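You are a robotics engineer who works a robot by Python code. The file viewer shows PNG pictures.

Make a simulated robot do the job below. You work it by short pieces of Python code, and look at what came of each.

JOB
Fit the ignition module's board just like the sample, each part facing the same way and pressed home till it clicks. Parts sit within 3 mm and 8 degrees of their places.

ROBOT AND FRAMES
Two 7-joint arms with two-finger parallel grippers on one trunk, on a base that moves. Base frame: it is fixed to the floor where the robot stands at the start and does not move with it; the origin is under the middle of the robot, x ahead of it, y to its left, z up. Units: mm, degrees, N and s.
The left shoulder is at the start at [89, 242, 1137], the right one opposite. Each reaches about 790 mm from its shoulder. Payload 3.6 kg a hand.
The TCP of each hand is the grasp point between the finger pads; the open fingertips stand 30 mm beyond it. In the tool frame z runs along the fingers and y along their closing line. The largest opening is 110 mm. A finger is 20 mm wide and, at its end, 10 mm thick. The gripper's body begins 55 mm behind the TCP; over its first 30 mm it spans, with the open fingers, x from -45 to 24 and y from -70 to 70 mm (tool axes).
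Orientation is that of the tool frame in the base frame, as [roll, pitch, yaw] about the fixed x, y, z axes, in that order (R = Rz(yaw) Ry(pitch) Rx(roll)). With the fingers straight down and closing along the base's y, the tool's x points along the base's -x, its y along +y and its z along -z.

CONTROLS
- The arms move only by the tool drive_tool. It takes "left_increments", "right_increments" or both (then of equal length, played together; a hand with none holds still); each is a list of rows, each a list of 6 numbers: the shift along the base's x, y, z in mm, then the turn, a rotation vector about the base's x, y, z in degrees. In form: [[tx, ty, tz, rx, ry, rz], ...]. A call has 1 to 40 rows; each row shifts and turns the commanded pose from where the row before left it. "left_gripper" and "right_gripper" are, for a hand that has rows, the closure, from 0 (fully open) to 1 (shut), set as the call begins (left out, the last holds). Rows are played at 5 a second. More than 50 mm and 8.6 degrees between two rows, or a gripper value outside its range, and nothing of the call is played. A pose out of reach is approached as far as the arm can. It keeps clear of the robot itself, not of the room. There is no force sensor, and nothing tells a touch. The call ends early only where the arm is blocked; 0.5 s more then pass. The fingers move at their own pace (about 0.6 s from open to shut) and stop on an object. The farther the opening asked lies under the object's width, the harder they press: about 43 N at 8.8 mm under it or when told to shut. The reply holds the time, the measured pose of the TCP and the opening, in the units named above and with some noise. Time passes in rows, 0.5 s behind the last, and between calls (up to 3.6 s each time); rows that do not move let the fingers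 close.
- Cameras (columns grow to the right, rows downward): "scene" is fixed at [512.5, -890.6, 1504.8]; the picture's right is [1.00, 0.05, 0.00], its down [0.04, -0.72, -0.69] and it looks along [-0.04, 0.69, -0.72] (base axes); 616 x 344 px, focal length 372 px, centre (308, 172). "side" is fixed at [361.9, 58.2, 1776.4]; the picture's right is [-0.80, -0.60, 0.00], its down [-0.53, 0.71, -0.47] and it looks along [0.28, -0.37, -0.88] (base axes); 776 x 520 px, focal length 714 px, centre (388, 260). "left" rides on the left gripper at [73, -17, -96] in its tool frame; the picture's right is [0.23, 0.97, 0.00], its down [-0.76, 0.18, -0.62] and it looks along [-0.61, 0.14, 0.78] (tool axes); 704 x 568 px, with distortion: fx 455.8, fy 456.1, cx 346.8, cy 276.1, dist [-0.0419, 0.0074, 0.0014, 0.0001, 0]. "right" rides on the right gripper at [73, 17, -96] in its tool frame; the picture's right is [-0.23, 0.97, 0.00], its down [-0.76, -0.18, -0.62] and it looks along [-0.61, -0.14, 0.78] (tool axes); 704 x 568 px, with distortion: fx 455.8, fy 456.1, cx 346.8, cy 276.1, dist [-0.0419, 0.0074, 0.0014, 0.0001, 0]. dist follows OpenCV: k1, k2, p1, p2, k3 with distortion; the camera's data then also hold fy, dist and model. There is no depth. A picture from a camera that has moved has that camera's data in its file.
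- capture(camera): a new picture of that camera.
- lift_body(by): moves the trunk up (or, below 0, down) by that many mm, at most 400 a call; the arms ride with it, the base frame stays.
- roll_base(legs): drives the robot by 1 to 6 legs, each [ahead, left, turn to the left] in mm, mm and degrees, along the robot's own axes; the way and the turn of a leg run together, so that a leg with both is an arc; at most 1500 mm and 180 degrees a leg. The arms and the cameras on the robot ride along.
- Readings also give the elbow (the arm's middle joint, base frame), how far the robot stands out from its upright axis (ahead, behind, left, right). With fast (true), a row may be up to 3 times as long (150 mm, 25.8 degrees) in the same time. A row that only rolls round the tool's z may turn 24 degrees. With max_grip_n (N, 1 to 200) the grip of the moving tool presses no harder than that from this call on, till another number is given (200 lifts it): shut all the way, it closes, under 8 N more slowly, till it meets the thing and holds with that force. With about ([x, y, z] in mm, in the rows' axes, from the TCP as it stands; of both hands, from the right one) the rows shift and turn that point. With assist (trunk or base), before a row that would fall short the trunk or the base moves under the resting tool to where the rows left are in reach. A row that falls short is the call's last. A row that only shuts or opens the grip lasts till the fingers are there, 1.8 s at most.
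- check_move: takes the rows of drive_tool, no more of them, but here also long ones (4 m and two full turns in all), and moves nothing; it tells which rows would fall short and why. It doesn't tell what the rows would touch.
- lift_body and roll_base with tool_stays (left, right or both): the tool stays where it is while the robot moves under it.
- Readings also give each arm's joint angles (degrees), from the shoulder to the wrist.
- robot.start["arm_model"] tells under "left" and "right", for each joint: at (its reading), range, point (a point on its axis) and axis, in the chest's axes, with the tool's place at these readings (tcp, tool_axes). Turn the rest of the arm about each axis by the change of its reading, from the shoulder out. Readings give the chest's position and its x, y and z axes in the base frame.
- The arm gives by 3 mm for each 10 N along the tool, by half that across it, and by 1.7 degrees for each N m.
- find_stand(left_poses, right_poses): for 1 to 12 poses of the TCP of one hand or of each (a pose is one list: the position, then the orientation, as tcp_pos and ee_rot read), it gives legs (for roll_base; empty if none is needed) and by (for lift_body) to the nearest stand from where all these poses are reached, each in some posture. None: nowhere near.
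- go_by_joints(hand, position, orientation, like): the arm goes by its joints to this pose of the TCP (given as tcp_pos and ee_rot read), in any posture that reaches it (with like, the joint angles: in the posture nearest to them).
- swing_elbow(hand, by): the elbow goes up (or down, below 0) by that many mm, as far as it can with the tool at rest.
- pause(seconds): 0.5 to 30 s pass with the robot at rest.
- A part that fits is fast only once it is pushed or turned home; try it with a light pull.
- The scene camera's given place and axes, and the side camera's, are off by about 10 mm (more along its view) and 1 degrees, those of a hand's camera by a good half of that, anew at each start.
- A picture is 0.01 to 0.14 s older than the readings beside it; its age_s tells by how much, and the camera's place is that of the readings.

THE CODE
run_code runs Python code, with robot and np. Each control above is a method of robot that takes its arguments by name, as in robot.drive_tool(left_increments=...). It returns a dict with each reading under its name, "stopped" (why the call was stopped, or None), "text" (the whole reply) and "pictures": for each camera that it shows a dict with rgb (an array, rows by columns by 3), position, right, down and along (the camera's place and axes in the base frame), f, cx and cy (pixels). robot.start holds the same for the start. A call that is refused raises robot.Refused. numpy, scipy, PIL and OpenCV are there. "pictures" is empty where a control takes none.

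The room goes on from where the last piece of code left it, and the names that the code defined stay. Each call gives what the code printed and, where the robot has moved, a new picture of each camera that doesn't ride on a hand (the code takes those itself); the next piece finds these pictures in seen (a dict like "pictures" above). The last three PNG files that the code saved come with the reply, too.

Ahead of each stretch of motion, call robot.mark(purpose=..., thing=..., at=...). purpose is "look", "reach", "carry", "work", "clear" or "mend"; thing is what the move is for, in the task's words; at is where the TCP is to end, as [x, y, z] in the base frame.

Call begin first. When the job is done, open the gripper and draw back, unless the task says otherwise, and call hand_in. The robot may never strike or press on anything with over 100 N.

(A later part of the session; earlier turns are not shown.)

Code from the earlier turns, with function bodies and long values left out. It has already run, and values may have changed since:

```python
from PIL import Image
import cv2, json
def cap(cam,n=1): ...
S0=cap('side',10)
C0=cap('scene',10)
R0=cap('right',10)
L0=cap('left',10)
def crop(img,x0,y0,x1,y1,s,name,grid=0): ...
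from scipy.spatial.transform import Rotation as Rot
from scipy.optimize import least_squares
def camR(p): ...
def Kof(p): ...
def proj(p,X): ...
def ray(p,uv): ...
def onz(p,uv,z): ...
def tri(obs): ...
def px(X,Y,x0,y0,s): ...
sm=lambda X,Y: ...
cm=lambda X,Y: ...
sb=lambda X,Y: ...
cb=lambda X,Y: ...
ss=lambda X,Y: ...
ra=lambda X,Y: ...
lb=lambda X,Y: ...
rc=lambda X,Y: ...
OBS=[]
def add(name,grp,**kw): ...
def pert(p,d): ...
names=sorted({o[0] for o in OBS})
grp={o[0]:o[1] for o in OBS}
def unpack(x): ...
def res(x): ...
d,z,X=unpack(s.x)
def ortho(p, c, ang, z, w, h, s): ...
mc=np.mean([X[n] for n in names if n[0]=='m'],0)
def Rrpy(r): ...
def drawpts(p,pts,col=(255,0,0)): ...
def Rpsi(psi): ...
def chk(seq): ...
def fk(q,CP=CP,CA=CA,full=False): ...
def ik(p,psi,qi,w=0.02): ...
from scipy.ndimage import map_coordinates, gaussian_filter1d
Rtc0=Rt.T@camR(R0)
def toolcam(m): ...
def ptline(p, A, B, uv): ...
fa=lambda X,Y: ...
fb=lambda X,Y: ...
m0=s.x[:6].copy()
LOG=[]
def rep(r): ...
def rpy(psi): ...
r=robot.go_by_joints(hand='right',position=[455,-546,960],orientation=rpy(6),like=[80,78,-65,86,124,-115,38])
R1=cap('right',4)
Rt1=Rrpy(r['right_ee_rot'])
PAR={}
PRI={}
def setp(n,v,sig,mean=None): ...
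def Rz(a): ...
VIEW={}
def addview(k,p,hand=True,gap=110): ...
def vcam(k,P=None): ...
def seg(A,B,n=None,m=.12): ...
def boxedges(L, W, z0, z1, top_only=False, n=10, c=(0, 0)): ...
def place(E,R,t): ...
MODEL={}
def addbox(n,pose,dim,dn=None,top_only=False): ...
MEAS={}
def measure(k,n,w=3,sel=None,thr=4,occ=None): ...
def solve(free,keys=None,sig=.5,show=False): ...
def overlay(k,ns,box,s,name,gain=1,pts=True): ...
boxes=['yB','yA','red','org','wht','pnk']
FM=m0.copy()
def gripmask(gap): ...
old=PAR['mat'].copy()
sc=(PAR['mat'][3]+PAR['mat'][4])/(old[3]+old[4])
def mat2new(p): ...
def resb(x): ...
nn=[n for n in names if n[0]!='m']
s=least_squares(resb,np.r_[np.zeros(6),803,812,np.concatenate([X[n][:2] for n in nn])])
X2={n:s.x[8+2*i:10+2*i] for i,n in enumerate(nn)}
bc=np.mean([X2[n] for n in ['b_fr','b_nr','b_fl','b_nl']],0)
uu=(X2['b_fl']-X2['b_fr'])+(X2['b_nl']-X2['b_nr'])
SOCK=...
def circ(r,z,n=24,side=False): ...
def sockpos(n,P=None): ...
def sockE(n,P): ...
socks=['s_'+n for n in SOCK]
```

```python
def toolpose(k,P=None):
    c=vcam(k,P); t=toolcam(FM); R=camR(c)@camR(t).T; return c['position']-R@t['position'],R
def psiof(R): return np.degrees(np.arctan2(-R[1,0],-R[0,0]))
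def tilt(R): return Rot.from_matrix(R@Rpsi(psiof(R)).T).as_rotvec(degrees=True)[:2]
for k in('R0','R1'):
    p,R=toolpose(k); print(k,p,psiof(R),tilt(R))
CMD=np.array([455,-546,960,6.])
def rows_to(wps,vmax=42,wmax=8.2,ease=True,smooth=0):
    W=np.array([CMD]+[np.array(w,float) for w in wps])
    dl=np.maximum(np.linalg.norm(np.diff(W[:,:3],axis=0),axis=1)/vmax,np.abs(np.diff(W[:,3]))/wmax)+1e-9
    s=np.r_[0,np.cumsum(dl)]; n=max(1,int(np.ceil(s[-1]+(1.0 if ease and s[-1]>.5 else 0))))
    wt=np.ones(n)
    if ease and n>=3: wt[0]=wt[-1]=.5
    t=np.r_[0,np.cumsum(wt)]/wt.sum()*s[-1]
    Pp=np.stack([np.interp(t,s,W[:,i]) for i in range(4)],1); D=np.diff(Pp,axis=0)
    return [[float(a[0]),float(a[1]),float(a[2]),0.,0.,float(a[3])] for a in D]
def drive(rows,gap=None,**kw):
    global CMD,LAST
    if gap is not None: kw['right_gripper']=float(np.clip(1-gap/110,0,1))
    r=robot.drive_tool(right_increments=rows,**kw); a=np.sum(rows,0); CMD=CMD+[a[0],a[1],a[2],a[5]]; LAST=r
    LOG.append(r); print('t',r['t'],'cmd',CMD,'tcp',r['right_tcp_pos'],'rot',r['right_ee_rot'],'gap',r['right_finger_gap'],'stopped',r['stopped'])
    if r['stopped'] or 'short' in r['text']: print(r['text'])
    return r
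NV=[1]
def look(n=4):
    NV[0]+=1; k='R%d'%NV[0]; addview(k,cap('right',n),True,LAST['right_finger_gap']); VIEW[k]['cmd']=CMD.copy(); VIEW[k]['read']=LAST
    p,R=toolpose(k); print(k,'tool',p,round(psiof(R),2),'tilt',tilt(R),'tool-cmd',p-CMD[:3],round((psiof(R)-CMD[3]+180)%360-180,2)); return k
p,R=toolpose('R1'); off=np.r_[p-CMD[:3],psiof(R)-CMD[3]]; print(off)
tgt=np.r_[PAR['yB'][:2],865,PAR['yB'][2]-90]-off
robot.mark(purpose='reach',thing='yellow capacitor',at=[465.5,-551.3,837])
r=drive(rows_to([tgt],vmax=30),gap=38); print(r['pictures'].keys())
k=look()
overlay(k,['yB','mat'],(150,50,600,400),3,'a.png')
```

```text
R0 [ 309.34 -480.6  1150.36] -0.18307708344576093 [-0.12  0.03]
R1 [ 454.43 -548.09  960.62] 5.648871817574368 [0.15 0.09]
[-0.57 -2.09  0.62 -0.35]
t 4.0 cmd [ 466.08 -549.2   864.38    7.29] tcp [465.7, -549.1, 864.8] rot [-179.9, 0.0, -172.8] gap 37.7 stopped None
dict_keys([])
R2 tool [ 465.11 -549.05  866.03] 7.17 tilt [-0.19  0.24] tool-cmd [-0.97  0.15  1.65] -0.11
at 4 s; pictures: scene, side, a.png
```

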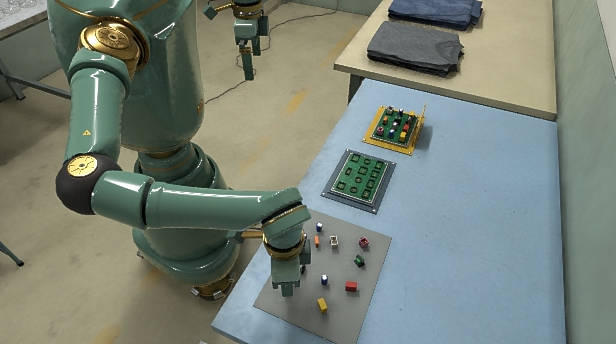

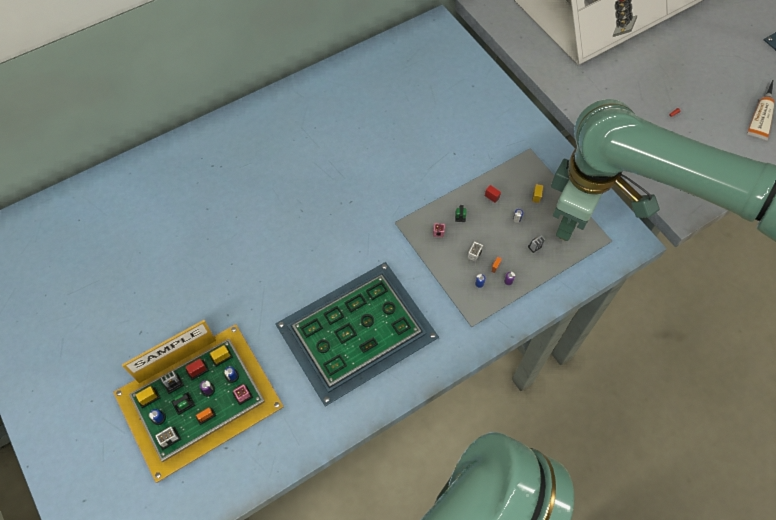

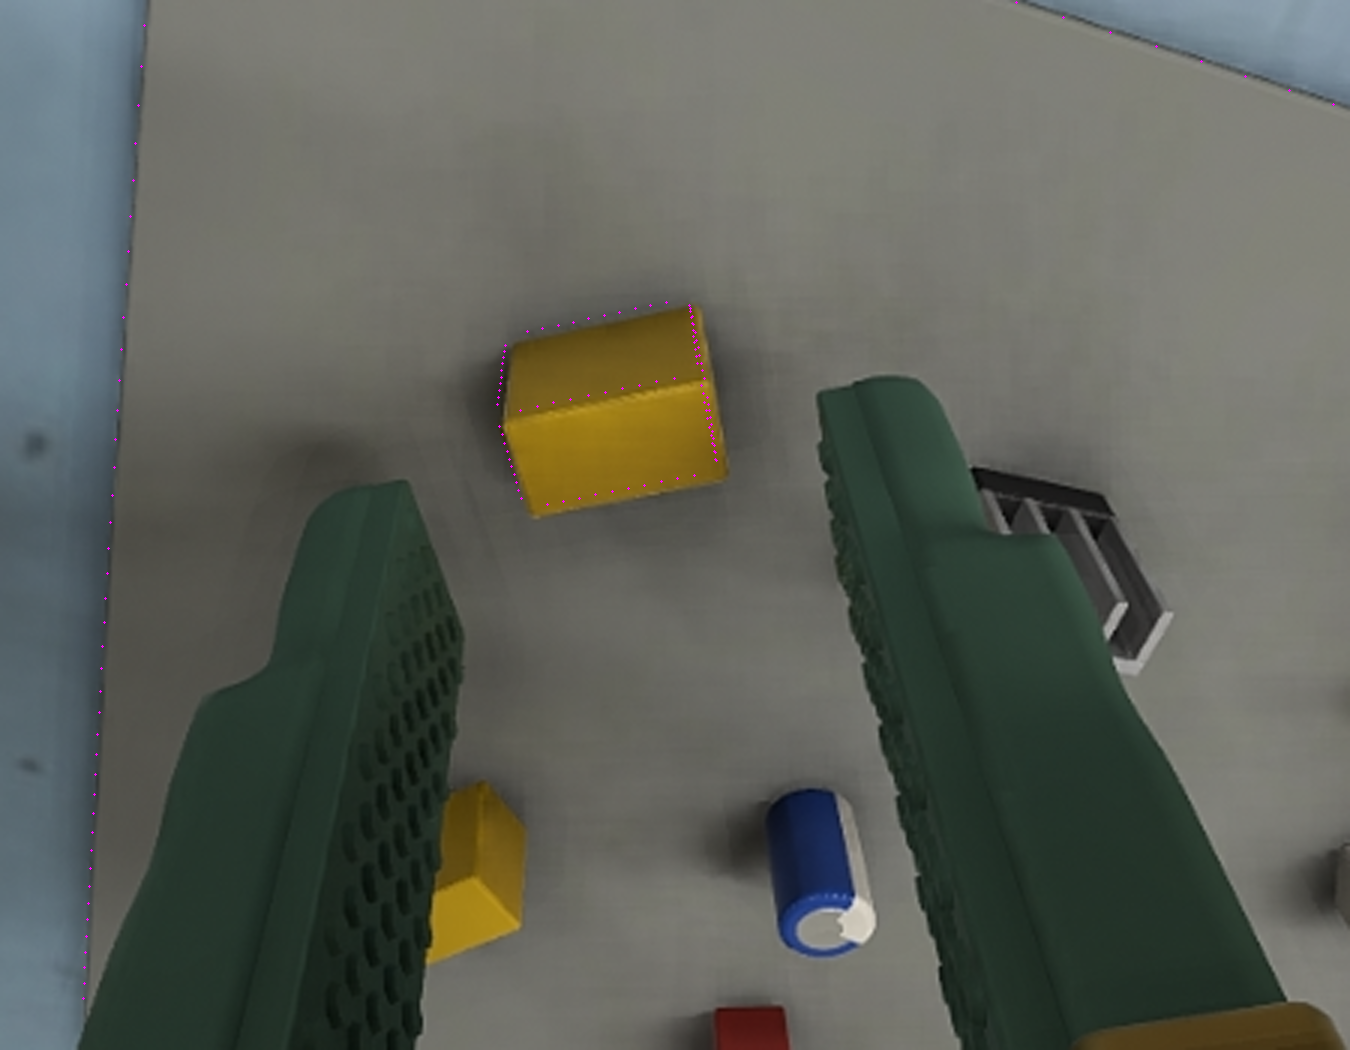

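```python
def addview(k,p,hand=True,gap=110):
    VIEW[k]=dict(p=p,hand=hand,gap=gap,lab=cv2.GaussianBlur(p['rgb'].astype(np.float32),(0,0),.6))
    setp('v_'+k,np.zeros(6),[.9,.9,.9,.15,.15,.15] if hand else [10,10,15,1,1,1])
for kk in('R0','R1','R2'): PRI['v_'+kk]=(np.zeros(6),np.array([.9,.9,.9,.15,.15,.15]))
good=['yB','yA','red']
for w in(4,2,2):
    for n in ['mat','yB']: measure('R2',n,w)
    solve(['mat','zm','v_S0','v_C0','mount','v_R0','v_R1','v_R2']+good+['d_'+b for b in good],keys=[q for q in MEAS if q[1] in good+['mat']],show=w==2)
for k in('R0','R1','R2'):
    p,R=toolpose(k); print(k,p,psiof(R),tilt(R))
def fingerpts(k):
    g=VIEW[k]['gap']/2; t=toolcam(FM); o=[]
    for sg in(-1,1):
        o+= [seg([9.63,sg*g,30],[9.63,sg*g,-30],20,0)[0],seg([-9.63,sg*g,30],[-9.63,sg*g,-30],20,0)[0],seg([-9.63,sg*g,30],[9.63,sg*g,30],8,0)[0],seg([9.63,sg*g,30],[9.63,sg*(g+10),30],5,0)[0]]
    return proj(t,np.vstack(o))
def showf(k,ns,box,s,name,gain=1.5):
    im=overlay(k,ns,box,s,None,gain)
    for u in fingerpts(k): cv2.circle(im,tuple(np.round((u-box[:2]+.5)*s-.5).astype(int).tolist()),2,(255,0,0),-1)
    Image.fromarray(im).save(name)
showf('R2',['yB'],(220,130,520,340),5,'a.png')
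```

```text
mat [ 546.57 -496.04  -20.83  211.23  271.54] +- [2.2  2.13 0.22 0.9  1.07]
zm [799.46] +- [2.36]
v_S0 [-2.55 -2.91  2.17 -0.64  0.3  -0.27] +- [5.12 6.   4.59 0.3  0.25 0.22]
v_C0 [ 5.91  2.11 -9.64  0.21  0.54 -0.41] +- [7.61 7.56 4.34 0.48 0.48 0.37]
mount [-3.67 -4.22 12.42  0.42  0.06 -0.03] +- [1.91 1.93 1.93 0.16 0.17 0.17]
v_R0 [-0.72  0.27  0.4  -0.09  0.01  0.07] +- [0.79 0.76 0.85 0.11 0.11 0.11]
v_R1 [ 0.96  0.47 -0.7   0.13  0.03 -0.03] +- [0.65 0.66 0.58 0.11 0.11 0.1 ]
v_R2 [-0.12 -0.78  0.22 -0.04 -0.05  0.01] +- [0.66 0.68 0.72 0.12 0.12 0.12]
yB [ 465.81 -550.6    96.94] +- [2.08 2.06 0.61]
yA [ 538.47 -583.08  114.48] +- [2.19 2.15 0.75]
red [ 595.6  -539.08  176.21] +- [2.28 2.19 0.99]
d_yB [21.6  11.95 19.8 ] +- [0.26 0.16 0.34]
d_yA [21.79 11.84 19.35] +- [0.23 0.2  0.36]
d_red [21.59 12.01 19.67] +- [0.33 0.31 0.34]
med res 0.14531476596228865 1292
mat [ 546.57 -496.04  -20.83  211.23  271.53] +- [2.2  2.13 0.22 0.9  1.07]
zm [799.46] +- [2.36]
v_S0 [-2.55 -2.91  2.17 -0.64  0.3  -0.27] +- [5.12 6.   4.59 0.3  0.25 0.22]
v_C0 [ 5.91  2.11 -9.64  0.21  0.54 -0.41] +- [7.61 7.56 4.34 0.48 0.48 0.37]
mount [-3.67 -4.22 12.42  0.42  0.06 -0.03] +- [1.91 1.93 1.93 0.16 0.17 0.17]
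v_R0 [-0.72  0.27  0.4  -0.09  0.01  0.07] +- [0.79 0.76 0.85 0.11 0.11 0.11]
v_R1 [ 0.96  0.47 -0.7   0.13  0.03 -0.03] +- [0.65 0.66 0.58 0.11 0.11 0.1 ]
v_R2 [-0.12 -0.78  0.22 -0.04 -0.05  0.01] +- [0.66 0.68 0.72 0.12 0.12 0.12]
yB [ 465.81 -550.6    96.95] +- [2.08 2.06 0.61]
yA [ 538.47 -583.08  114.48] +- [2.19 2.15 0.75]
red [ 595.59 -539.08  176.21] +- [2.28 2.19 0.99]
d_yB [21.6  11.95 19.81] +- [0.26 0.16 0.34]
d_yA [21.79 11.84 19.35] +- [0.23 0.2  0.36]
d_red [21.59 12.01 19.67] +- [0.33 0.31 0.34]
med res 0.14560390916283802 1292
R0 [ 309.78 -480.7  1150.15] -0.12997719937621494 [-0.03  0.01]
R1 [ 454.61 -547.34  961.41] 5.744247350092441 [0.16 0.16]
R2 [ 464.79 -549.01  865.4 ] 7.194692585600013 [-0.21  0.22]
at 4 s; pictures: a.png
```

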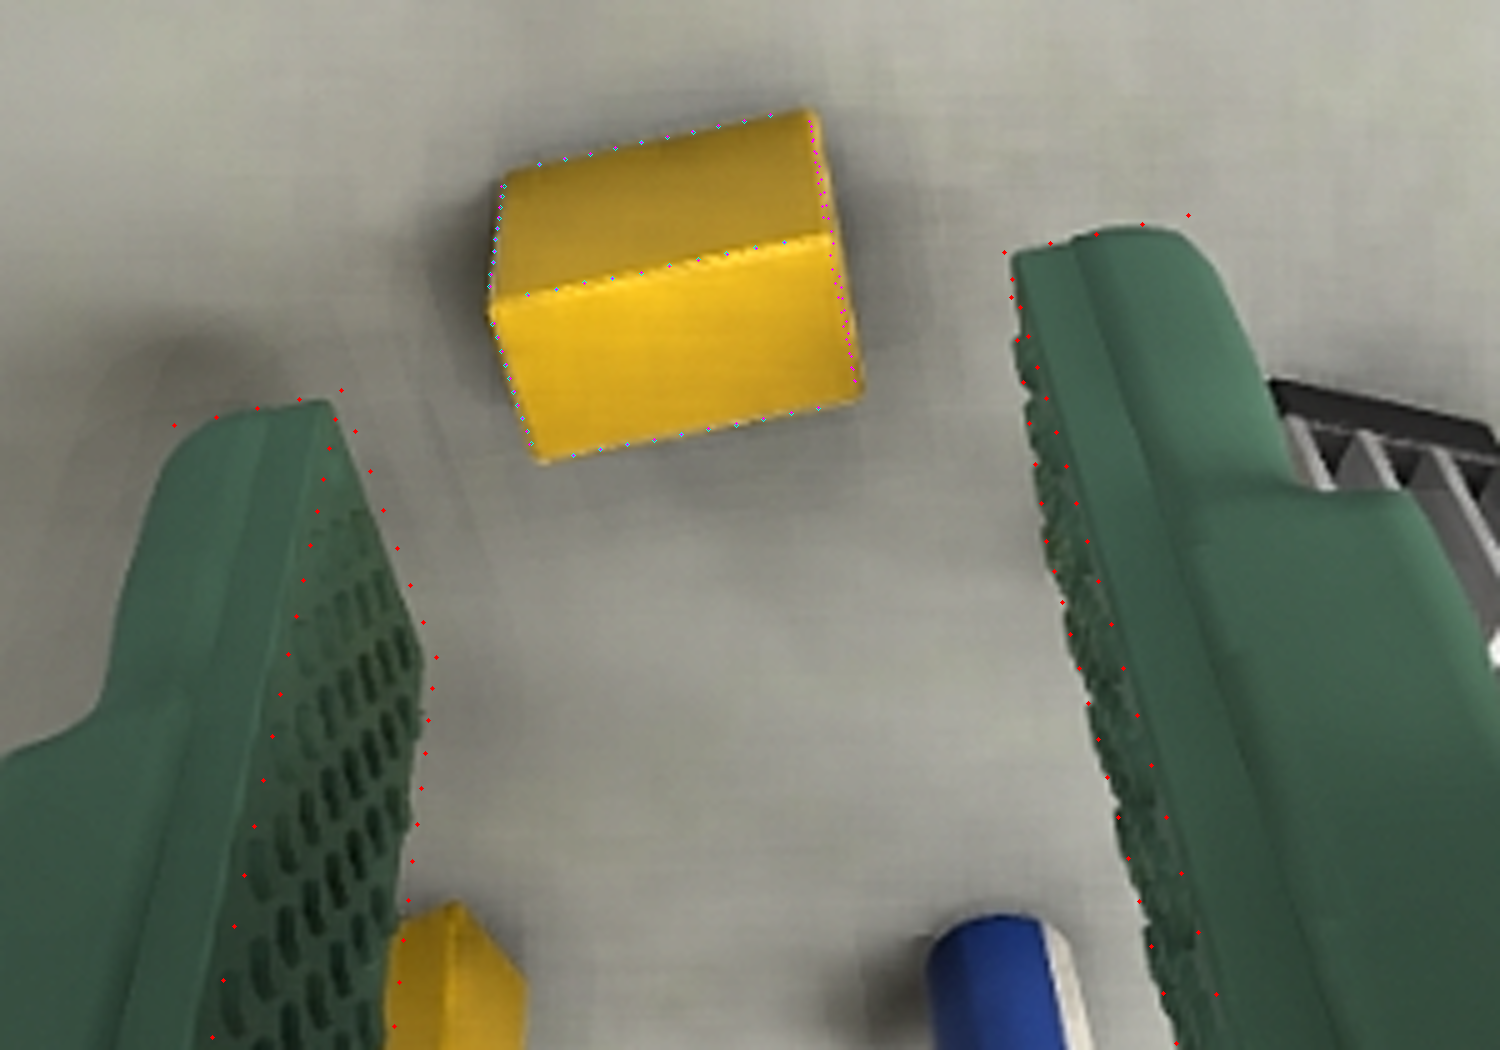

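```python
f2=lambda X,Y:px(X,Y,220,130,5)
def r_(x):
    m=x[:6]; p=toolcam(m); w=10+x[6]; g=55+x[7]; h=19+x[7]
    o=[proj(p,[w,-g,30])[0]-fa(686,137),proj(p,[-w,-g,30])[0]-fa(794,322),proj(p,[w,g,30])[0]-fb(227,132),proj(p,[-w,g,30])[0]-fb(216,380),
       ptline(p,[-w,-g,30],[-w,-g,0],fa(495,1092)),ptline(p,[w,-g,30],[w,-g,0],fa(180,1060)),ptline(p,[-w,g,30],[-w,g,0],fb(720,1118)),ptline(p,[w,g,30],[w,g,0],fb(816,790)),
       proj(p,[w,-h,30])[0]-f2(331,399),proj(p,[-w,-h,30])[0]-f2(424,655),proj(p,[w,h,30])[0]-f2(1009,255)]
    return np.r_[np.concatenate(o)/.7,m[:3]/[6,6,9],(m[3:]-PAR['mount'][3:])/.15,x[6:]/1]
s=least_squares(r_,np.r_[m0,0,0]); print(s.x,s.fun[:18]*.7,toolcam(s.x[:6])['position'])
FM=s.x[:6].copy()
p,R=toolpose('R2'); print(p,psiof(R),tilt(R))
def goal(k,pos,psi,pt=(0,0,30)):
    # command that brings the tool point pt to pos with heading psi, from view k
    p,R=toolpose(k); dpsi=(psi-psiof(R)+180)%360-180; R2=Rz(dpsi)@R
    return VIEW[k]['cmd']+np.r_[np.array(pos)-R2@np.array(pt,float)-p,dpsi]
g=goal('R2',np.r_[PAR['yB'][:2],PAR['zm']+8],PAR['yB'][2]-90); print(g)
r=drive(rows_to([g],vmax=15))
r=drive([[0,0,0,0,0,0]],gap=0,max_grip_n=30)
k=look()
showf(k,['yB'],(220,130,520,340),5,'a.png')
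```

```text
[-4.13 -3.86 11.62  0.43  0.05 -0.06 -0.36  0.52] [-0.12 -0.89 -0.05  1.82 -0.06  0.14 -0.28 -0.51 -0.92  0.51  0.8  -1.03  0.15 -0.96  0.53  0.74  0.53 -0.52] [ 69.31  12.03 -84.21]
[ 465.44 -549.11  864.39] 7.256489518790556 [-0.22  0.18]
[ 466.54 -550.57  837.45    6.98]
t 5.0 cmd [ 466.54 -550.57  837.45    6.98] tcp [464.9, -550.0, 837.9] rot [-179.9, 0.0, -172.8] gap 37.7 stopped None
t 6.0 cmd [ 466.54 -550.57  837.45    6.98] tcp [464.6, -550.1, 837.4] rot [-180.0, -0.1, -173.2] gap 20.9 stopped None
R3 tool [ 465.08 -550.26  836.23] 6.82 tilt [-0.07  0.18] tool-cmd [-1.46  0.31 -1.22] -0.16
at 6 s; pictures: scene, side, a.png
```

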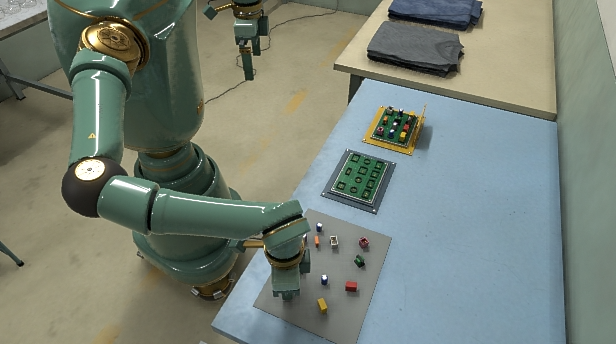

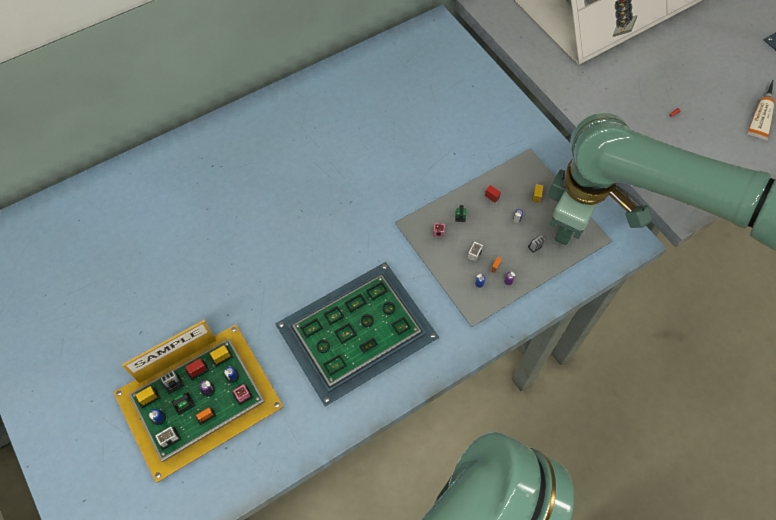

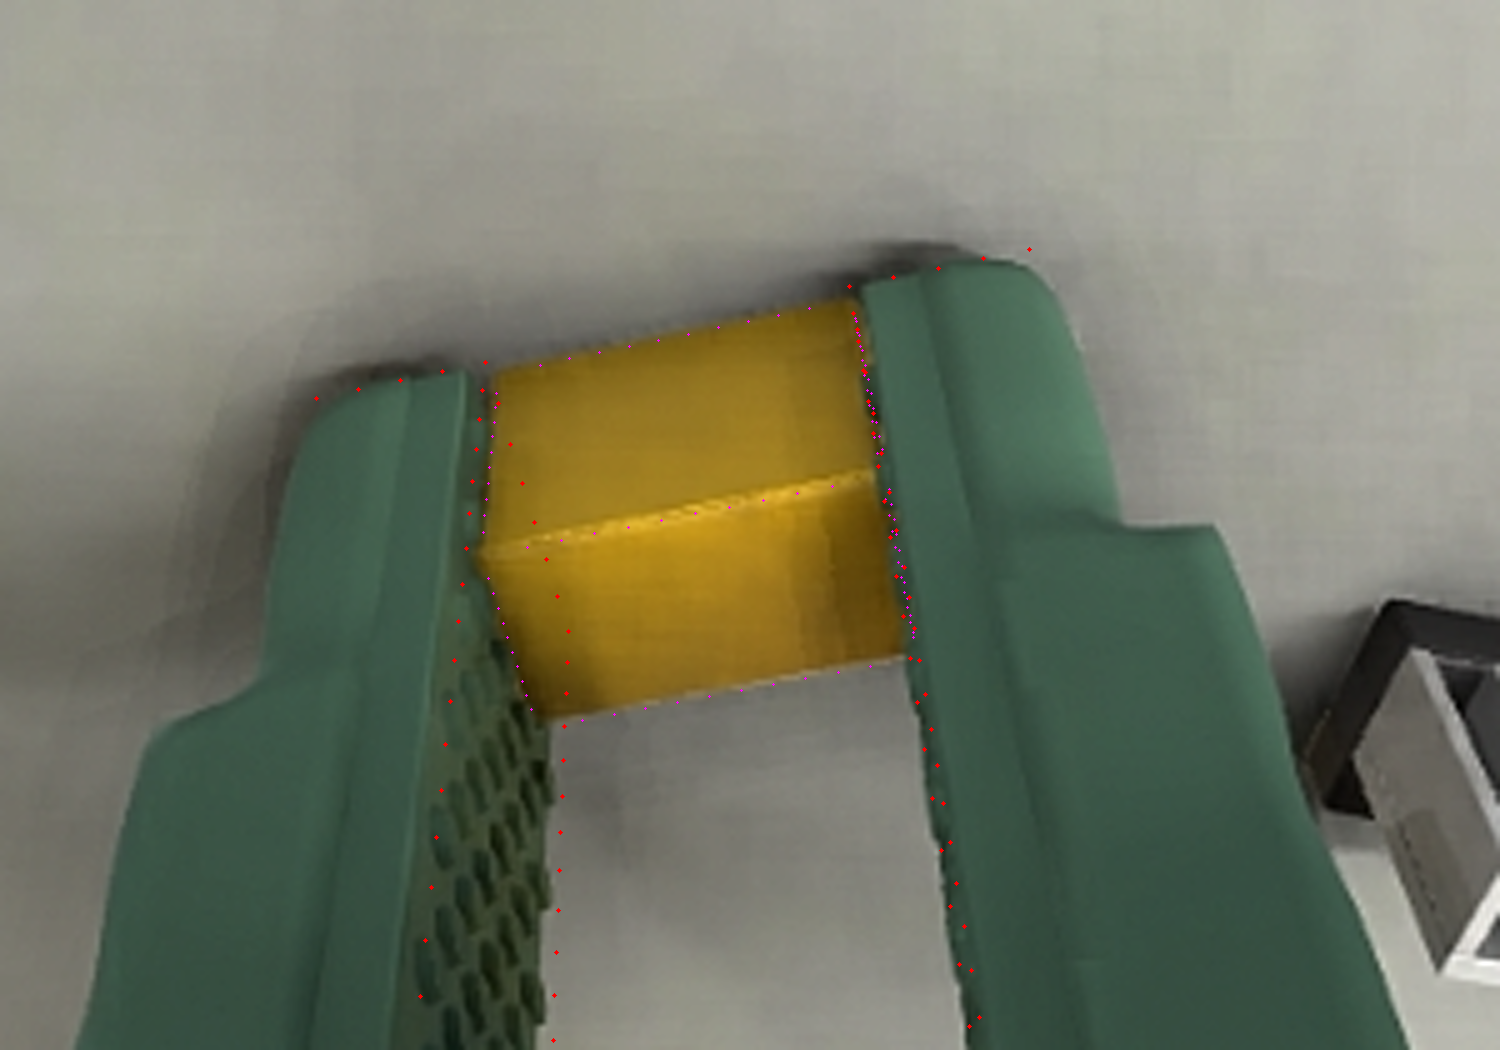

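```python
FL=np.diag([-1.,1,-1])
SHAPE={};BB={};DIM={}
def shellE(L,W,H,t):
    o=boxedges(L,W,0,H); i=boxedges(L-2*t,W-2*t,0,H,True); i[:,6:9]=[0,0,1]; return np.vstack([o,i])
def cylE(D,H,n=32):
    return np.vstack([circ(D/2,H,n),circ(D/2,0,n,side=True)])
setp('d_y',[21.8,11.9,19.8],.5); setp('d_red',[21.8,11.9,19.8],.5); setp('d_org',[18,7,18],1.5)
setp('d_wht',[22,14,18,1.2],[1,1,1.5,.3]); setp('d_pnk',[16,14,18,1.2],[1,1,1.5,.3])
setp('d_b',[13,22],[1,3]); setp('d_pur',[13,22],[1,3])
DIM.update(yB='d_y',yA='d_y',red='d_red',org='d_org',wht='d_wht',pnk='d_pnk',bA='d_b',bB='d_b',pur='d_pur',hs='d_hs',chk='d_chk')
for n in('yB','yA','red','org'): SHAPE[n]=lambda d:boxedges(d[0],d[1],0,d[2]); BB[n]=lambda d:d[:3]
for n in('wht','pnk'): SHAPE[n]=lambda d:shellE(*d); BB[n]=lambda d:d[:3]+[0,3,0]
for n in('bA','bB','pur'): SHAPE[n]=lambda d:cylE(*d); BB[n]=lambda d:np.array([d[0],d[0],d[1]])
# heat sink: base L,W,h ; fin block L, y0,y1, H   (fins toward -y, the board's far side)
setp('d_hs',[18,14,3,17,-6.5,3,25],[1,1,1,1,1.5,1.5,3])
def hsE(d):
    b=boxedges(d[0],d[1],0,d[2]); t=boxedges(d[3],d[5]-d[4],d[2],d[6],True,c=(0,(d[4]+d[5])/2))
    t=np.vstack([t[:20],t[30:]]); 
    b=b[40:]; return np.vstack([b,t])
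SHAPE['hs']=hsE; BB['hs']=lambda d:np.array([d[0],d[1],d[6]])
setp('d_chk',[20,16,3,19,5,21],[1,1,1,1.5,1.5,3])
def chkE(d): return np.vstack([boxedges(d[0],d[1],0,d[2])[40:],boxedges(d[3],d[4],d[2],d[5],True)])
SHAPE['chk']=chkE; BB['chk']=lambda d:np.array([d[0],d[1],d[5]])
# yaw of a part = direction of its x axis, which is to point along the board's x (69 deg); a can's stripe is its x axis
for n,p,yw in(('bA',(534.9,-525.2),100),('bB',(520.2,-396.2),-10),('pur',(486.9,-426.2),-100),('hs',(485.9,-498.7),253),('chk',(604.4,-476.2),125)):
    setp(n,np.r_[mat2new(p),yw],[20,20,20])
PAR['pnk'][2]=213.; PRI['pnk'][0][2]=213.; PAR['wht'][2]=98
PARTS=list(DIM)
TARGET=dict(yB='yR',yA='yL',red='red',org='org',wht='wht',pnk='pnk',bA='bR',bB='bL',pur='pur',hs='hs',chk='chk')
def pose_mat(n,P): return Rz(P[n][2]),np.r_[P[n][:2],P['zm']]
def pose_held(n,P): h=P['h_'+n]; return Rot.from_rotvec(np.radians([h[3],h[4],0])).as_matrix()@Rz(h[5]),h[:3]
def pose_seat(n,P):
    b=P['b_'+n]; Rb=Rz(P['brd'][2]); return Rb@Rot.from_rotvec(np.radians([b[3],b[4],0])).as_matrix()@Rz(b[5]),sockpos(TARGET[n],P)+Rb@b[:3]
for n in PARTS:
    MODEL[n]=([n,DIM[n],'zm'],lambda P,n=n:place(SHAPE[n](P[DIM[n]]),*pose_mat(n,P)))
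    MODEL['h_'+n]=(['h_'+n,DIM[n]],lambda P,n=n:place(SHAPE[n](P[DIM[n]]),*pose_held(n,P)))
    MODEL['b_'+n]=(['b_'+n,DIM[n],'brd','grid','o_'+TARGET[n]],lambda P,n=n:place(SHAPE[n](P[DIM[n]]),*pose_seat(n,P)))
    setp('b_'+n,[0,0,0,0,0,180 if n=='pur' else 0],[1,1,3,2,2,5])
STATE={n:'mat' for n in PARTS}
for kk in VIEW: VIEW[kk]['state']=dict(STATE)
def hitbox(o,Xs,R,t,lo,hi):
    a=R.T@(o-t); d=(Xs-o)@R; d=np.where(np.abs(d)<1e-9,1e-9,d)
    t0=(np.array(lo)-a)/d; t1=(np.array(hi)-a)/d; tn=np.minimum(t0,t1).max(1); tf=np.maximum(t0,t1).min(1)
    return (tn<tf)&(tn<1-.8/np.linalg.norm(d,axis=1))&(tf>0)
def occluded(k,n,Xs):
    v=VIEW[k]; o=vcam(k)['position']; occ=np.zeros(len(Xs),bool); me=n[2:] if n[:2] in('h_','b_') else n
    if v['hand'] or v.get('H'):
        p,R=(np.zeros(3),FL) if v.get('H') else toolpose(k); g=v['gap']/2+(.7 if v.get('H') else -.5)
        for t,z1 in((12,30.7),(19,11)):
            occ|=hitbox(o,Xs,R,p,[-10.5,g,-60],[10.5,g+t,z1])|hitbox(o,Xs,R,p,[-10.5,-g-t,-60],[10.5,-g,z1])
        u=proj(vcam(k),Xs); occ|=u[:,1]>480-u[:,0]*90/703
    if v.get('H'): return occ
    for m,sx in v['state'].items():
        if m==me and not n.startswith('s_'): continue
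        if sx=='mat': R_,t_=pose_mat(m,PAR)
        elif sx=='seat': R_,t_=pose_seat(m,PAR)
        elif v['hand']: Rh,th=pose_held(m,PAR); R_=R@FL@Rh; t_=p+R@FL@th
        else: continue
        b=BB[m](PAR[DIM[m]]); occ|=hitbox(o,Xs,R_,t_,[-b[0]/2-.7,-b[1]/2-.7,-.5],[b[0]/2+.7,b[1]/2+.7,b[2]+.7])
    return occ
def measure(k,n,w=3,sel=None,thr=3):
    v=VIEW[k]; c=vcam(k); E=MODEL[n][1](PAR); to=c['position']-E[:,:3]; to/=np.linalg.norm(to,axis=1,keepdims=True)
    f1=(E[:,6:9]*to).sum(1); f2=(E[:,9:12]*to).sum(1)
    vis=(np.maximum(f1,f2)>.12)&(to@c['along']<-.5)&~((np.minimum(f1,f2)>0)&(np.minimum(f1,f2)<.05))
    if sel is not None: vis&=sel
    vis&=~occluded(k,n,E[:,:3])
    u=proj(c,E[:,:3]); t=proj(c,E[:,:3]+E[:,3:6]*.5)-u; t/=np.linalg.norm(t,axis=1,keepdims=True)+1e-9; nr=np.c_[-t[:,1],t[:,0]]
    H,W_=v['lab'].shape[:2]; vis&=(u[:,0]>w+2)&(u[:,0]<W_-w-3)&(u[:,1]>w+2)&(u[:,1]<H-w-3)
    idx=np.where(vis)[0]
    if len(idx)==0: MEAS.pop((k,n),None); return 0
    ss_=np.arange(-w-1,w+1.01,.25); prof=0
    for o in(-1,0,1):
        pp=u[idx,None]+nr[idx,None]*ss_[None,:,None]+t[idx,None]*o
        prof=prof+np.stack([map_coordinates(v['lab'][...,ch],[pp[...,1],pp[...,0]],order=1) for ch in range(3)],-1)/3
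    g=np.linalg.norm(gaussian_filter1d(prof,2,axis=1,order=1,mode='nearest'),axis=2)*4
    loc=np.zeros_like(g,bool); loc[:,4:-4]=(g[:,4:-4]>=g[:,3:-5])&(g[:,4:-4]>=g[:,5:-3])
    sc=g*loc*np.exp(-.5*(ss_/w)**2); j=np.clip(sc.argmax(1),1,len(ss_)-2); a=np.arange(len(idx)); ok=sc[a,j]>thr
    den=g[a,j-1]-2*g[a,j]+g[a,j+1]; off=ss_[j]+.25*.5*(g[a,j-1]-g[a,j+1])/np.where(np.abs(den)>1e-9,den,-1)
    idx=idx[ok]
    if len(idx)==0: MEAS.pop((k,n),None); return 0
    MEAS[(k,n)]=(idx,u[idx]+nr[idx]*off[ok,None],nr[idx]); return len(idx)
def look(n=4):
    NV[0]+=1; k='R%d'%NV[0]; addview(k,cap('right',n),True,LAST['right_finger_gap']); VIEW[k].update(cmd=CMD.copy(),read=LAST,state=dict(STATE))
    p,R=toolpose(k); print(k,'tool',p,round(psiof(R),2),'tilt',tilt(R)); return k
for key in list(MEAS):
    if key[1] in PARTS: MEAS.pop(key)
for w in(4,2,1.5):
    for n in['mat','yA','red']: measure('R3',n,w)
    for kk in('R0','R1','R2'):
        for n in good: measure(kk,n,2)
    solve(['mat','zm','v_S0','v_C0','mount','v_R0','v_R1','v_R2','v_R3','d_y','d_red']+good,keys=[q for q in MEAS if q[1] in good+['mat']],show=w==1.5)
rest=[n for n in PARTS if n not in good]
def mosaic(items,name,cols=4,size=340):
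    tiles=[]
    for k,n in items:
        u=proj(vcam(k),MODEL[n][1](PAR)[:,:3]); c=(u.min(0)+u.max(0))/2; h=int(max(np.ptp(u,axis=0))/2*1.35+3); H,W_=VIEW[k]['lab'].shape[:2]
        x0=int(np.clip(c[0]-h,0,W_-2*h)); y0=int(np.clip(c[1]-h,0,H-2*h)); im=overlay(k,[n],(x0,y0,x0+2*h,y0+2*h),size/(2*h),None,1.4)
        im=cv2.resize(im,(size,size)); cv2.putText(im,k+' '+n,(3,14),0,.5,(255,255,0),1); tiles.append(im)
    while len(tiles)%cols: tiles.append(np.zeros_like(tiles[0]))
    Image.fromarray(np.vstack([np.hstack(tiles[i:i+cols]) for i in range(0,len(tiles),cols)])).save(name)
mosaic([(k,n) for k in('R0','R1') for n in rest],'a.png')
Image.fromarray(VIEW['R3']['p']['rgb']).save('b.png')
```

```text
mat [ 546.92 -496.4   -20.83  211.59  271.66] +- [2.13 2.08 0.21 0.84 1.  ]
zm [799.35] +- [2.31]
v_S0 [-1.56 -0.93  1.89 -0.51  0.25 -0.26] +- [5.17 6.63 4.64 0.33 0.25 0.23]
v_C0 [  5.97   2.26 -10.14   0.21   0.55  -0.41] +- [7.61 7.56 4.27 0.48 0.48 0.37]
mount [-3.75 -4.28 12.33  0.36  0.01 -0.07] +- [1.9  1.93 1.93 0.14 0.16 0.17]
v_R0 [-0.49  0.13  0.37 -0.09  0.02  0.08] +- [0.78 0.75 0.83 0.11 0.1  0.1 ]
v_R1 [ 1.07  0.57 -0.71  0.14  0.02 -0.03] +- [0.59 0.63 0.55 0.11 0.1  0.09]
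v_R2 [-0.22 -0.71  0.36 -0.04 -0.04  0.02] +- [0.59 0.61 0.66 0.11 0.11 0.1 ]
v_R3 [-0.26 -0.04 -0.13 -0.02 -0.02 -0.05] +- [0.63 0.69 0.8  0.14 0.12 0.11]
d_y [21.72 11.94 19.65] +- [0.16 0.12 0.21]
d_red [21.9  12.08 19.46] +- [0.28 0.16 0.21]
yB [ 466.08 -550.86   97.06] +- [2.02 2.02 0.61]
yA [ 538.74 -583.38  114.52] +- [2.11 2.1  0.63]
red [ 596.37 -539.4   176.14] +- [2.19 2.13 0.88]
med res 0.13097043824484428 1263
at 6 s; pictures: a.png, b.png
```

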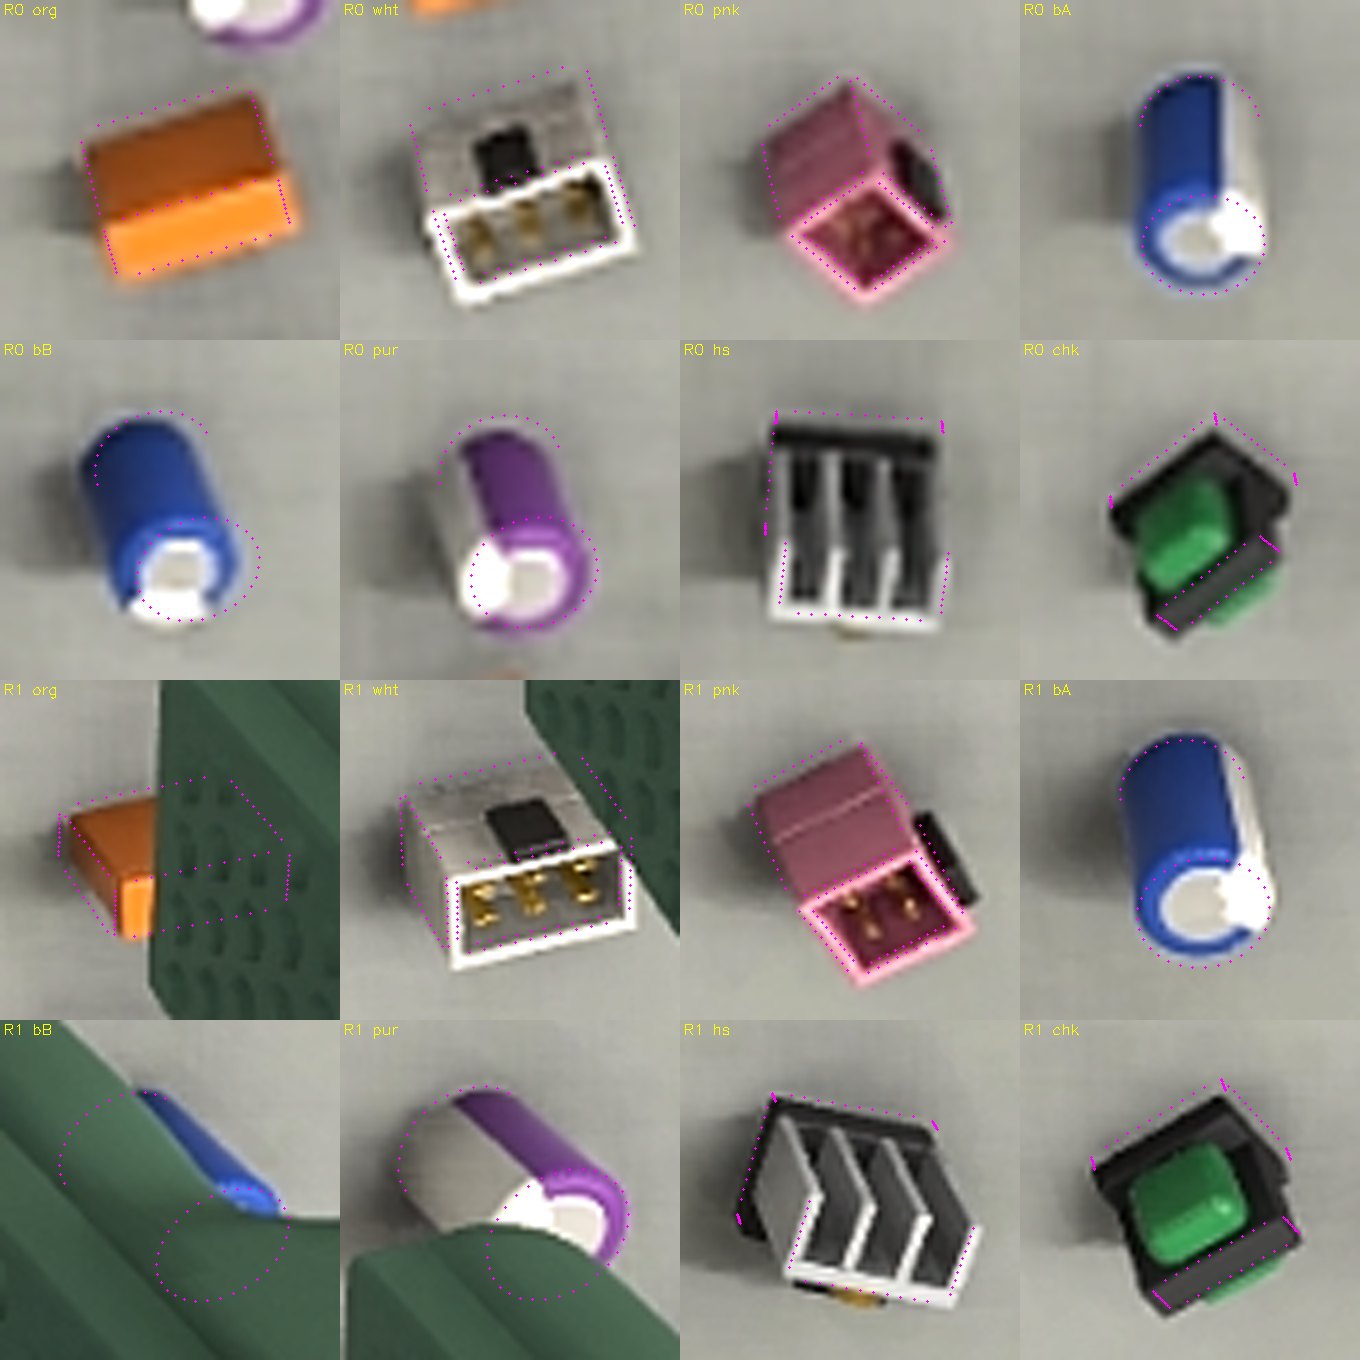

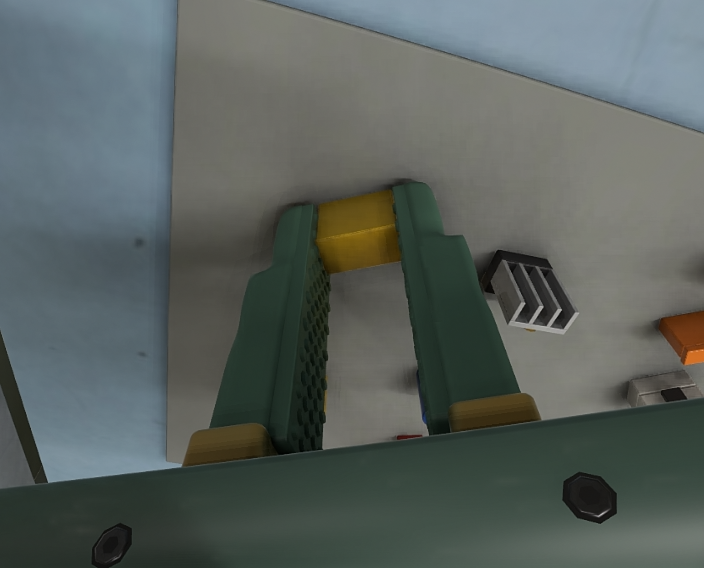

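```python
setp('d_wht',[22,14,20,1.2],[.5,.5,1.5,.3]); setp('d_pnk',[16,14,20,1.2],[.5,.5,1.5,.3]); setp('d_org',[18,6.5,18],[.7,.7,1.5])
setp('d_hs',[18,14,3,18,-6.5,3.5,27],[.5,.5,1,.7,1.5,1.5,3]); setp('d_chk',[20,16,3,20,5,20],[.5,.5,1,1,1.5,3]); setp('d_b',[13,21],[.7,3])
for n,dd in(('org',(1.2,0)),('wht',(1.2,0)),('pnk',(.5,-.3)),('bB',(.5,-2)),('pur',(1.2,0)),('hs',(1,0)),('chk',(2,-.5))): PAR[n][:2]+=dd
HV=['R0','R1','R2','R3']
def allfree(views,parts): return ['mount','mat','zm','v_S0']+['v_'+k for k in views]+parts+[DIM[n] for n in parts]
for w in(2,1.5,1.5):
    for kk in HV+['S0']:
        for n in rest: measure(kk,n,w if kk not in('S0','R0') else 1)
    solve(allfree(HV,PARTS),keys=[q for q in MEAS if q[1] in PARTS+['mat']],show=False)
for n in PARTS: print(n,PAR[n],PAR[DIM[n]])
print(PAR['zm'],PAR['mat'])
mosaic([('R1',n) for n in rest if n not in('bB','org')]+[('R0','bB'),('R0','org'),('R3','hs'),('R2','bA'),('R0','wht'),('R0','chk')],'a.png')
def hview(k):
    t=toolcam(FM); p=dict(VIEW[k]['p']); p['position']=FL@t['position']; p['right'],p['down'],p['along']=(FL@camR(t)).T
    kk='H'+k[1:]; addview(kk,p,False,VIEW[k]['gap']); VIEW[kk]['H']=True; VIEW[kk]['state']={}; return kk
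def grabbed(k,n):
    p,R=toolpose(k); RH=R@FL; Rm,tm=pose_mat(n,PAR); t=RH.T@(tm-p); Rr=RH.T@Rm; yw=np.degrees(np.arctan2(Rr[1,0],Rr[0,0]))
    setp('h_'+n,np.r_[t,0,0,yw],[2,2,.15,.5,.5,3]); STATE[n]='held'; print('expected',PAR['h_'+n]); return held(k,n)
def held(k,n,ws=(4,2,1.5)):
    kk=hview(k)
    for w in ws:
        measure(kk,'h_'+n,w); solve(['h_'+n],keys=[(kk,'h_'+n)],sig=.3)
    print('held',n,PAR['h_'+n]); return kk
kk=grabbed('R3','yB'); overlay(kk,['h_yB'],(290,170,430,290),8,'b.png',1.5)
```

```text
yB [ 465.95 -551.13   97.06] [21.7  11.92 19.59]
yA [ 538.38 -583.58  114.52] [21.7  11.92 19.59]
red [ 595.91 -539.67  176.24] [21.88 11.99 19.4 ]
org [ 522.65 -436.02   97.6 ] [18.79  7.07 16.65]
wht [ 559.85 -435.3    97.13] [21.77 13.95 18.85  1.38]
pnk [ 626.24 -432.53  212.34] [15.56 13.87 18.09  1.49]
bA [ 541.81 -528.74  106.67] [13.01 20.88]
bB [ 526.83 -397.8    -5.97] [13.01 20.88]
pur [ 493.2  -427.72  -99.85] [13.28 21.9 ]
hs [ 492.22 -502.25  253.69] [17.79 13.53  3.   18.26 -6.5   2.6  26.61]
chk [ 616.07 -478.27  122.64] [19.85 15.82  3.   20.42  5.81 19.88]
[799.74] [ 546.66 -496.54  -20.84  211.01  271.51]
expected [  1.02  -0.08 -36.48   0.     0.    90.17]
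held yB [  0.4   -0.29 -36.49   0.01  -0.59  89.93]
at 6 s; pictures: a.png, b.png
```

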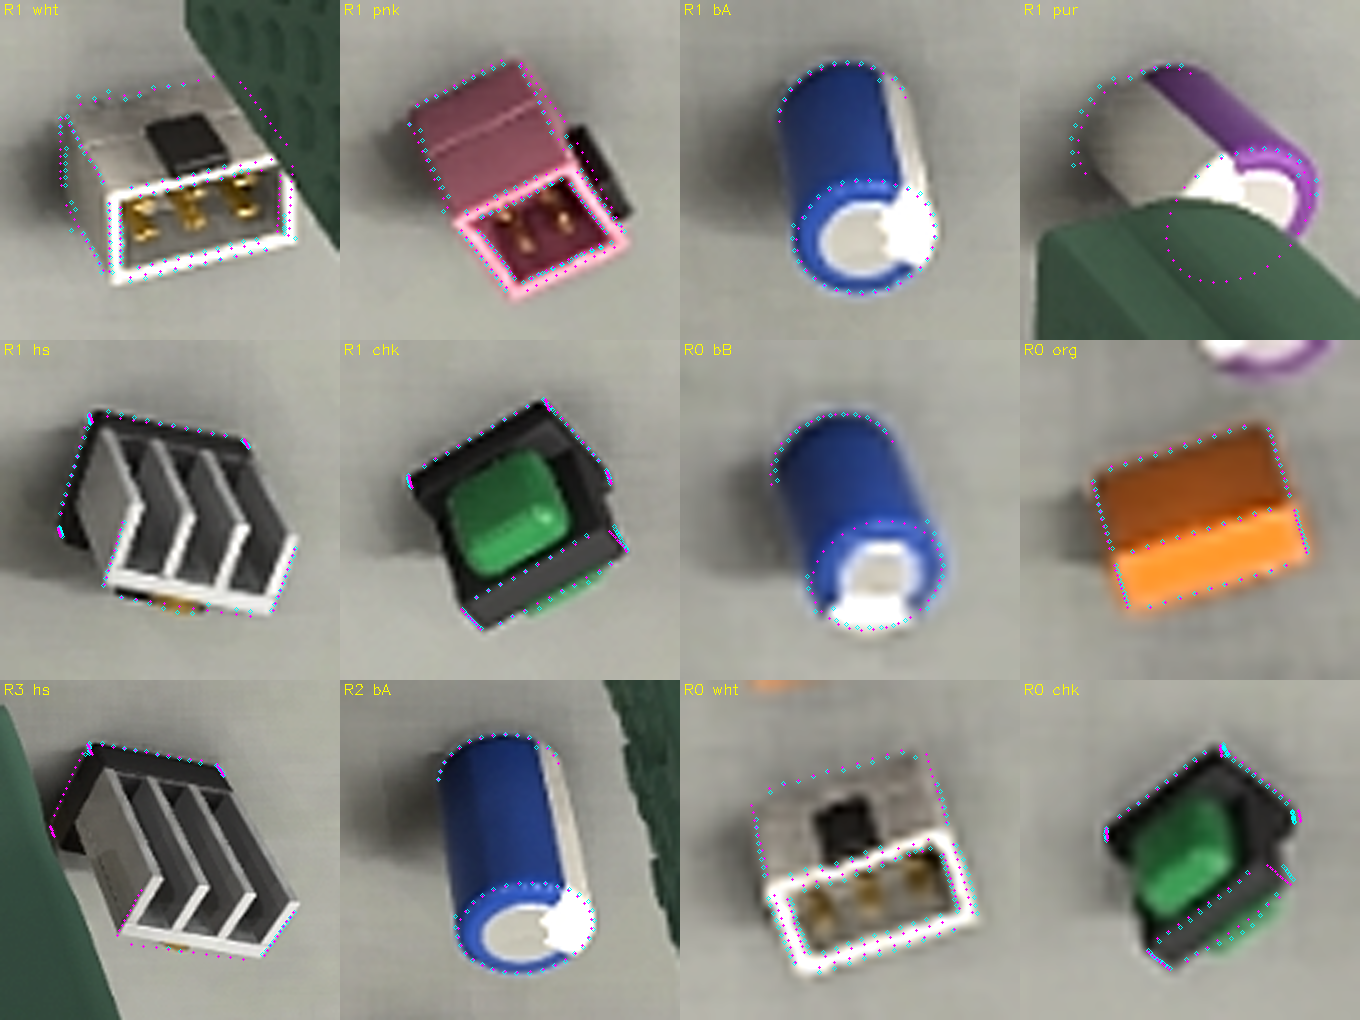

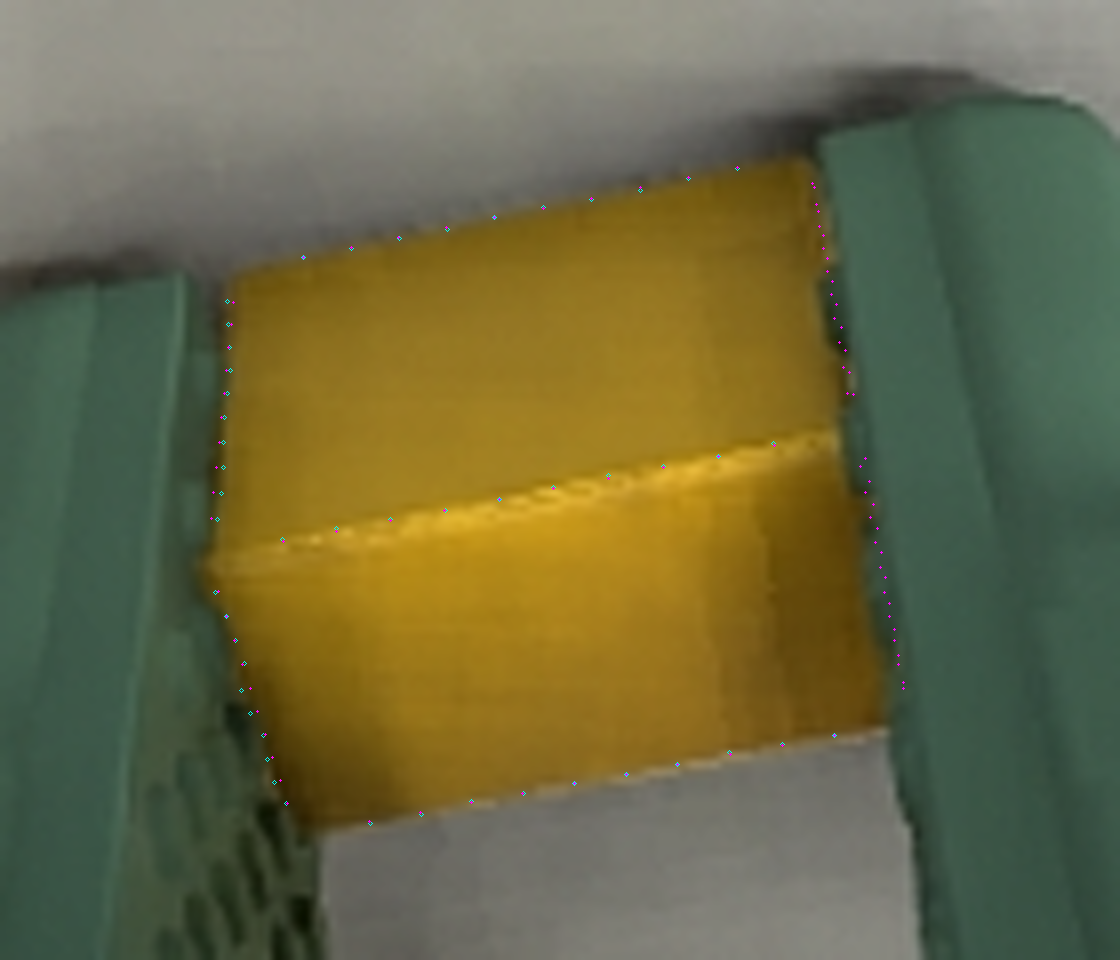

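```python
def hop(B,zc,rad=22,vmax=45,wmax=8.2,v0=14):
    A=CMD.copy(); B=np.array(B,float); zc=max(zc,A[2],B[2]); D=np.linalg.norm(B[:2]-A[:2]); e=np.r_[(B[:2]-A[:2])/max(D,1e-6),0]
    A1=np.r_[A[:2],zc]; B1=np.r_[B[:2],zc]; ra=min(rad,zc-A[2]); rb=min(rad,zc-B[2]); rh=min(2*rad,D/2); t=np.linspace(0,1,30)[:,None]
    bez=lambda a,b,c:(1-t)**2*a+2*t*(1-t)*b+t*t*c
    mid=np.vstack([bez(A1-[0,0,ra],A1,A1+e*rh),(A1+e*rh)*(1-t)+(B1-e*rh)*t,bez(B1-e*rh,B1,B1-[0,0,rb])])
    s=np.r_[0,np.cumsum(np.linalg.norm(np.diff(mid,axis=0),axis=1))]; ps=A[3]+(B[3]-A[3])*s/max(s[-1],1e-6)
    W=np.vstack([A,np.c_[mid,ps],B]); dW=np.diff(W,axis=0)
    dl=np.maximum(np.linalg.norm(dW[:,:3],axis=1)/vmax,np.abs(dW[:,3])/wmax)+1e-9; s=np.r_[0,np.cumsum(dl)]
    n=int(np.ceil(s[-1]+2.0)); wt=np.ones(n); wt[[0,-1]]=.3; wt[[1,-2]]=.7
    tt=np.r_[0,np.cumsum(wt)]/wt.sum()*s[-1]; Pp=np.stack([np.interp(tt,s,W[:,i]) for i in range(4)],1)
    return [[float(a[0]),float(a[1]),float(a[2]),0.,0.,float(a[3])] for a in np.diff(Pp,axis=0)]
def place_goal(k,n,dz,psi_near):
    h=PAR['h_'+n]; psi=PAR['brd'][2]+(180 if n=='pur' else 0)-h[5]; psi=psi_near+(psi-psi_near+180)%360-180
    g=goal(k,sockpos(TARGET[n])+[0,0,dz],psi,FL@h[:3]); g[3]=psi_near+(g[3]-psi_near+180)%360-180; return g
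g=place_goal('R3','yB',24,-21); print(g)
rows=hop(g,890); print(len(rows)); print(robot.check_move(right_increments=rows)['text'])
robot.mark(purpose='carry',thing='yellow capacitor',at=[float(v) for v in sockpos('yR')+[0,0,36.5]])
r=drive(rows); k=look()
overlay(k,socks,(150,0,704,330),2.6,'a.png',1.3)
```

```text
[ 640.97 -291.07  873.26  -20.93]
11
every row is in reach
t 8.7 cmd [ 640.97 -291.07  873.26  -20.93] tcp [641.9, -291.4, 873.4] rot [-179.9, 0.2, 159.2] gap 20.9 stopped None
R4 tool [ 641.19 -291.99  873.77] -20.8 tilt [-0.08 -0.03]
at 9 s; pictures: scene, side, a.png
```

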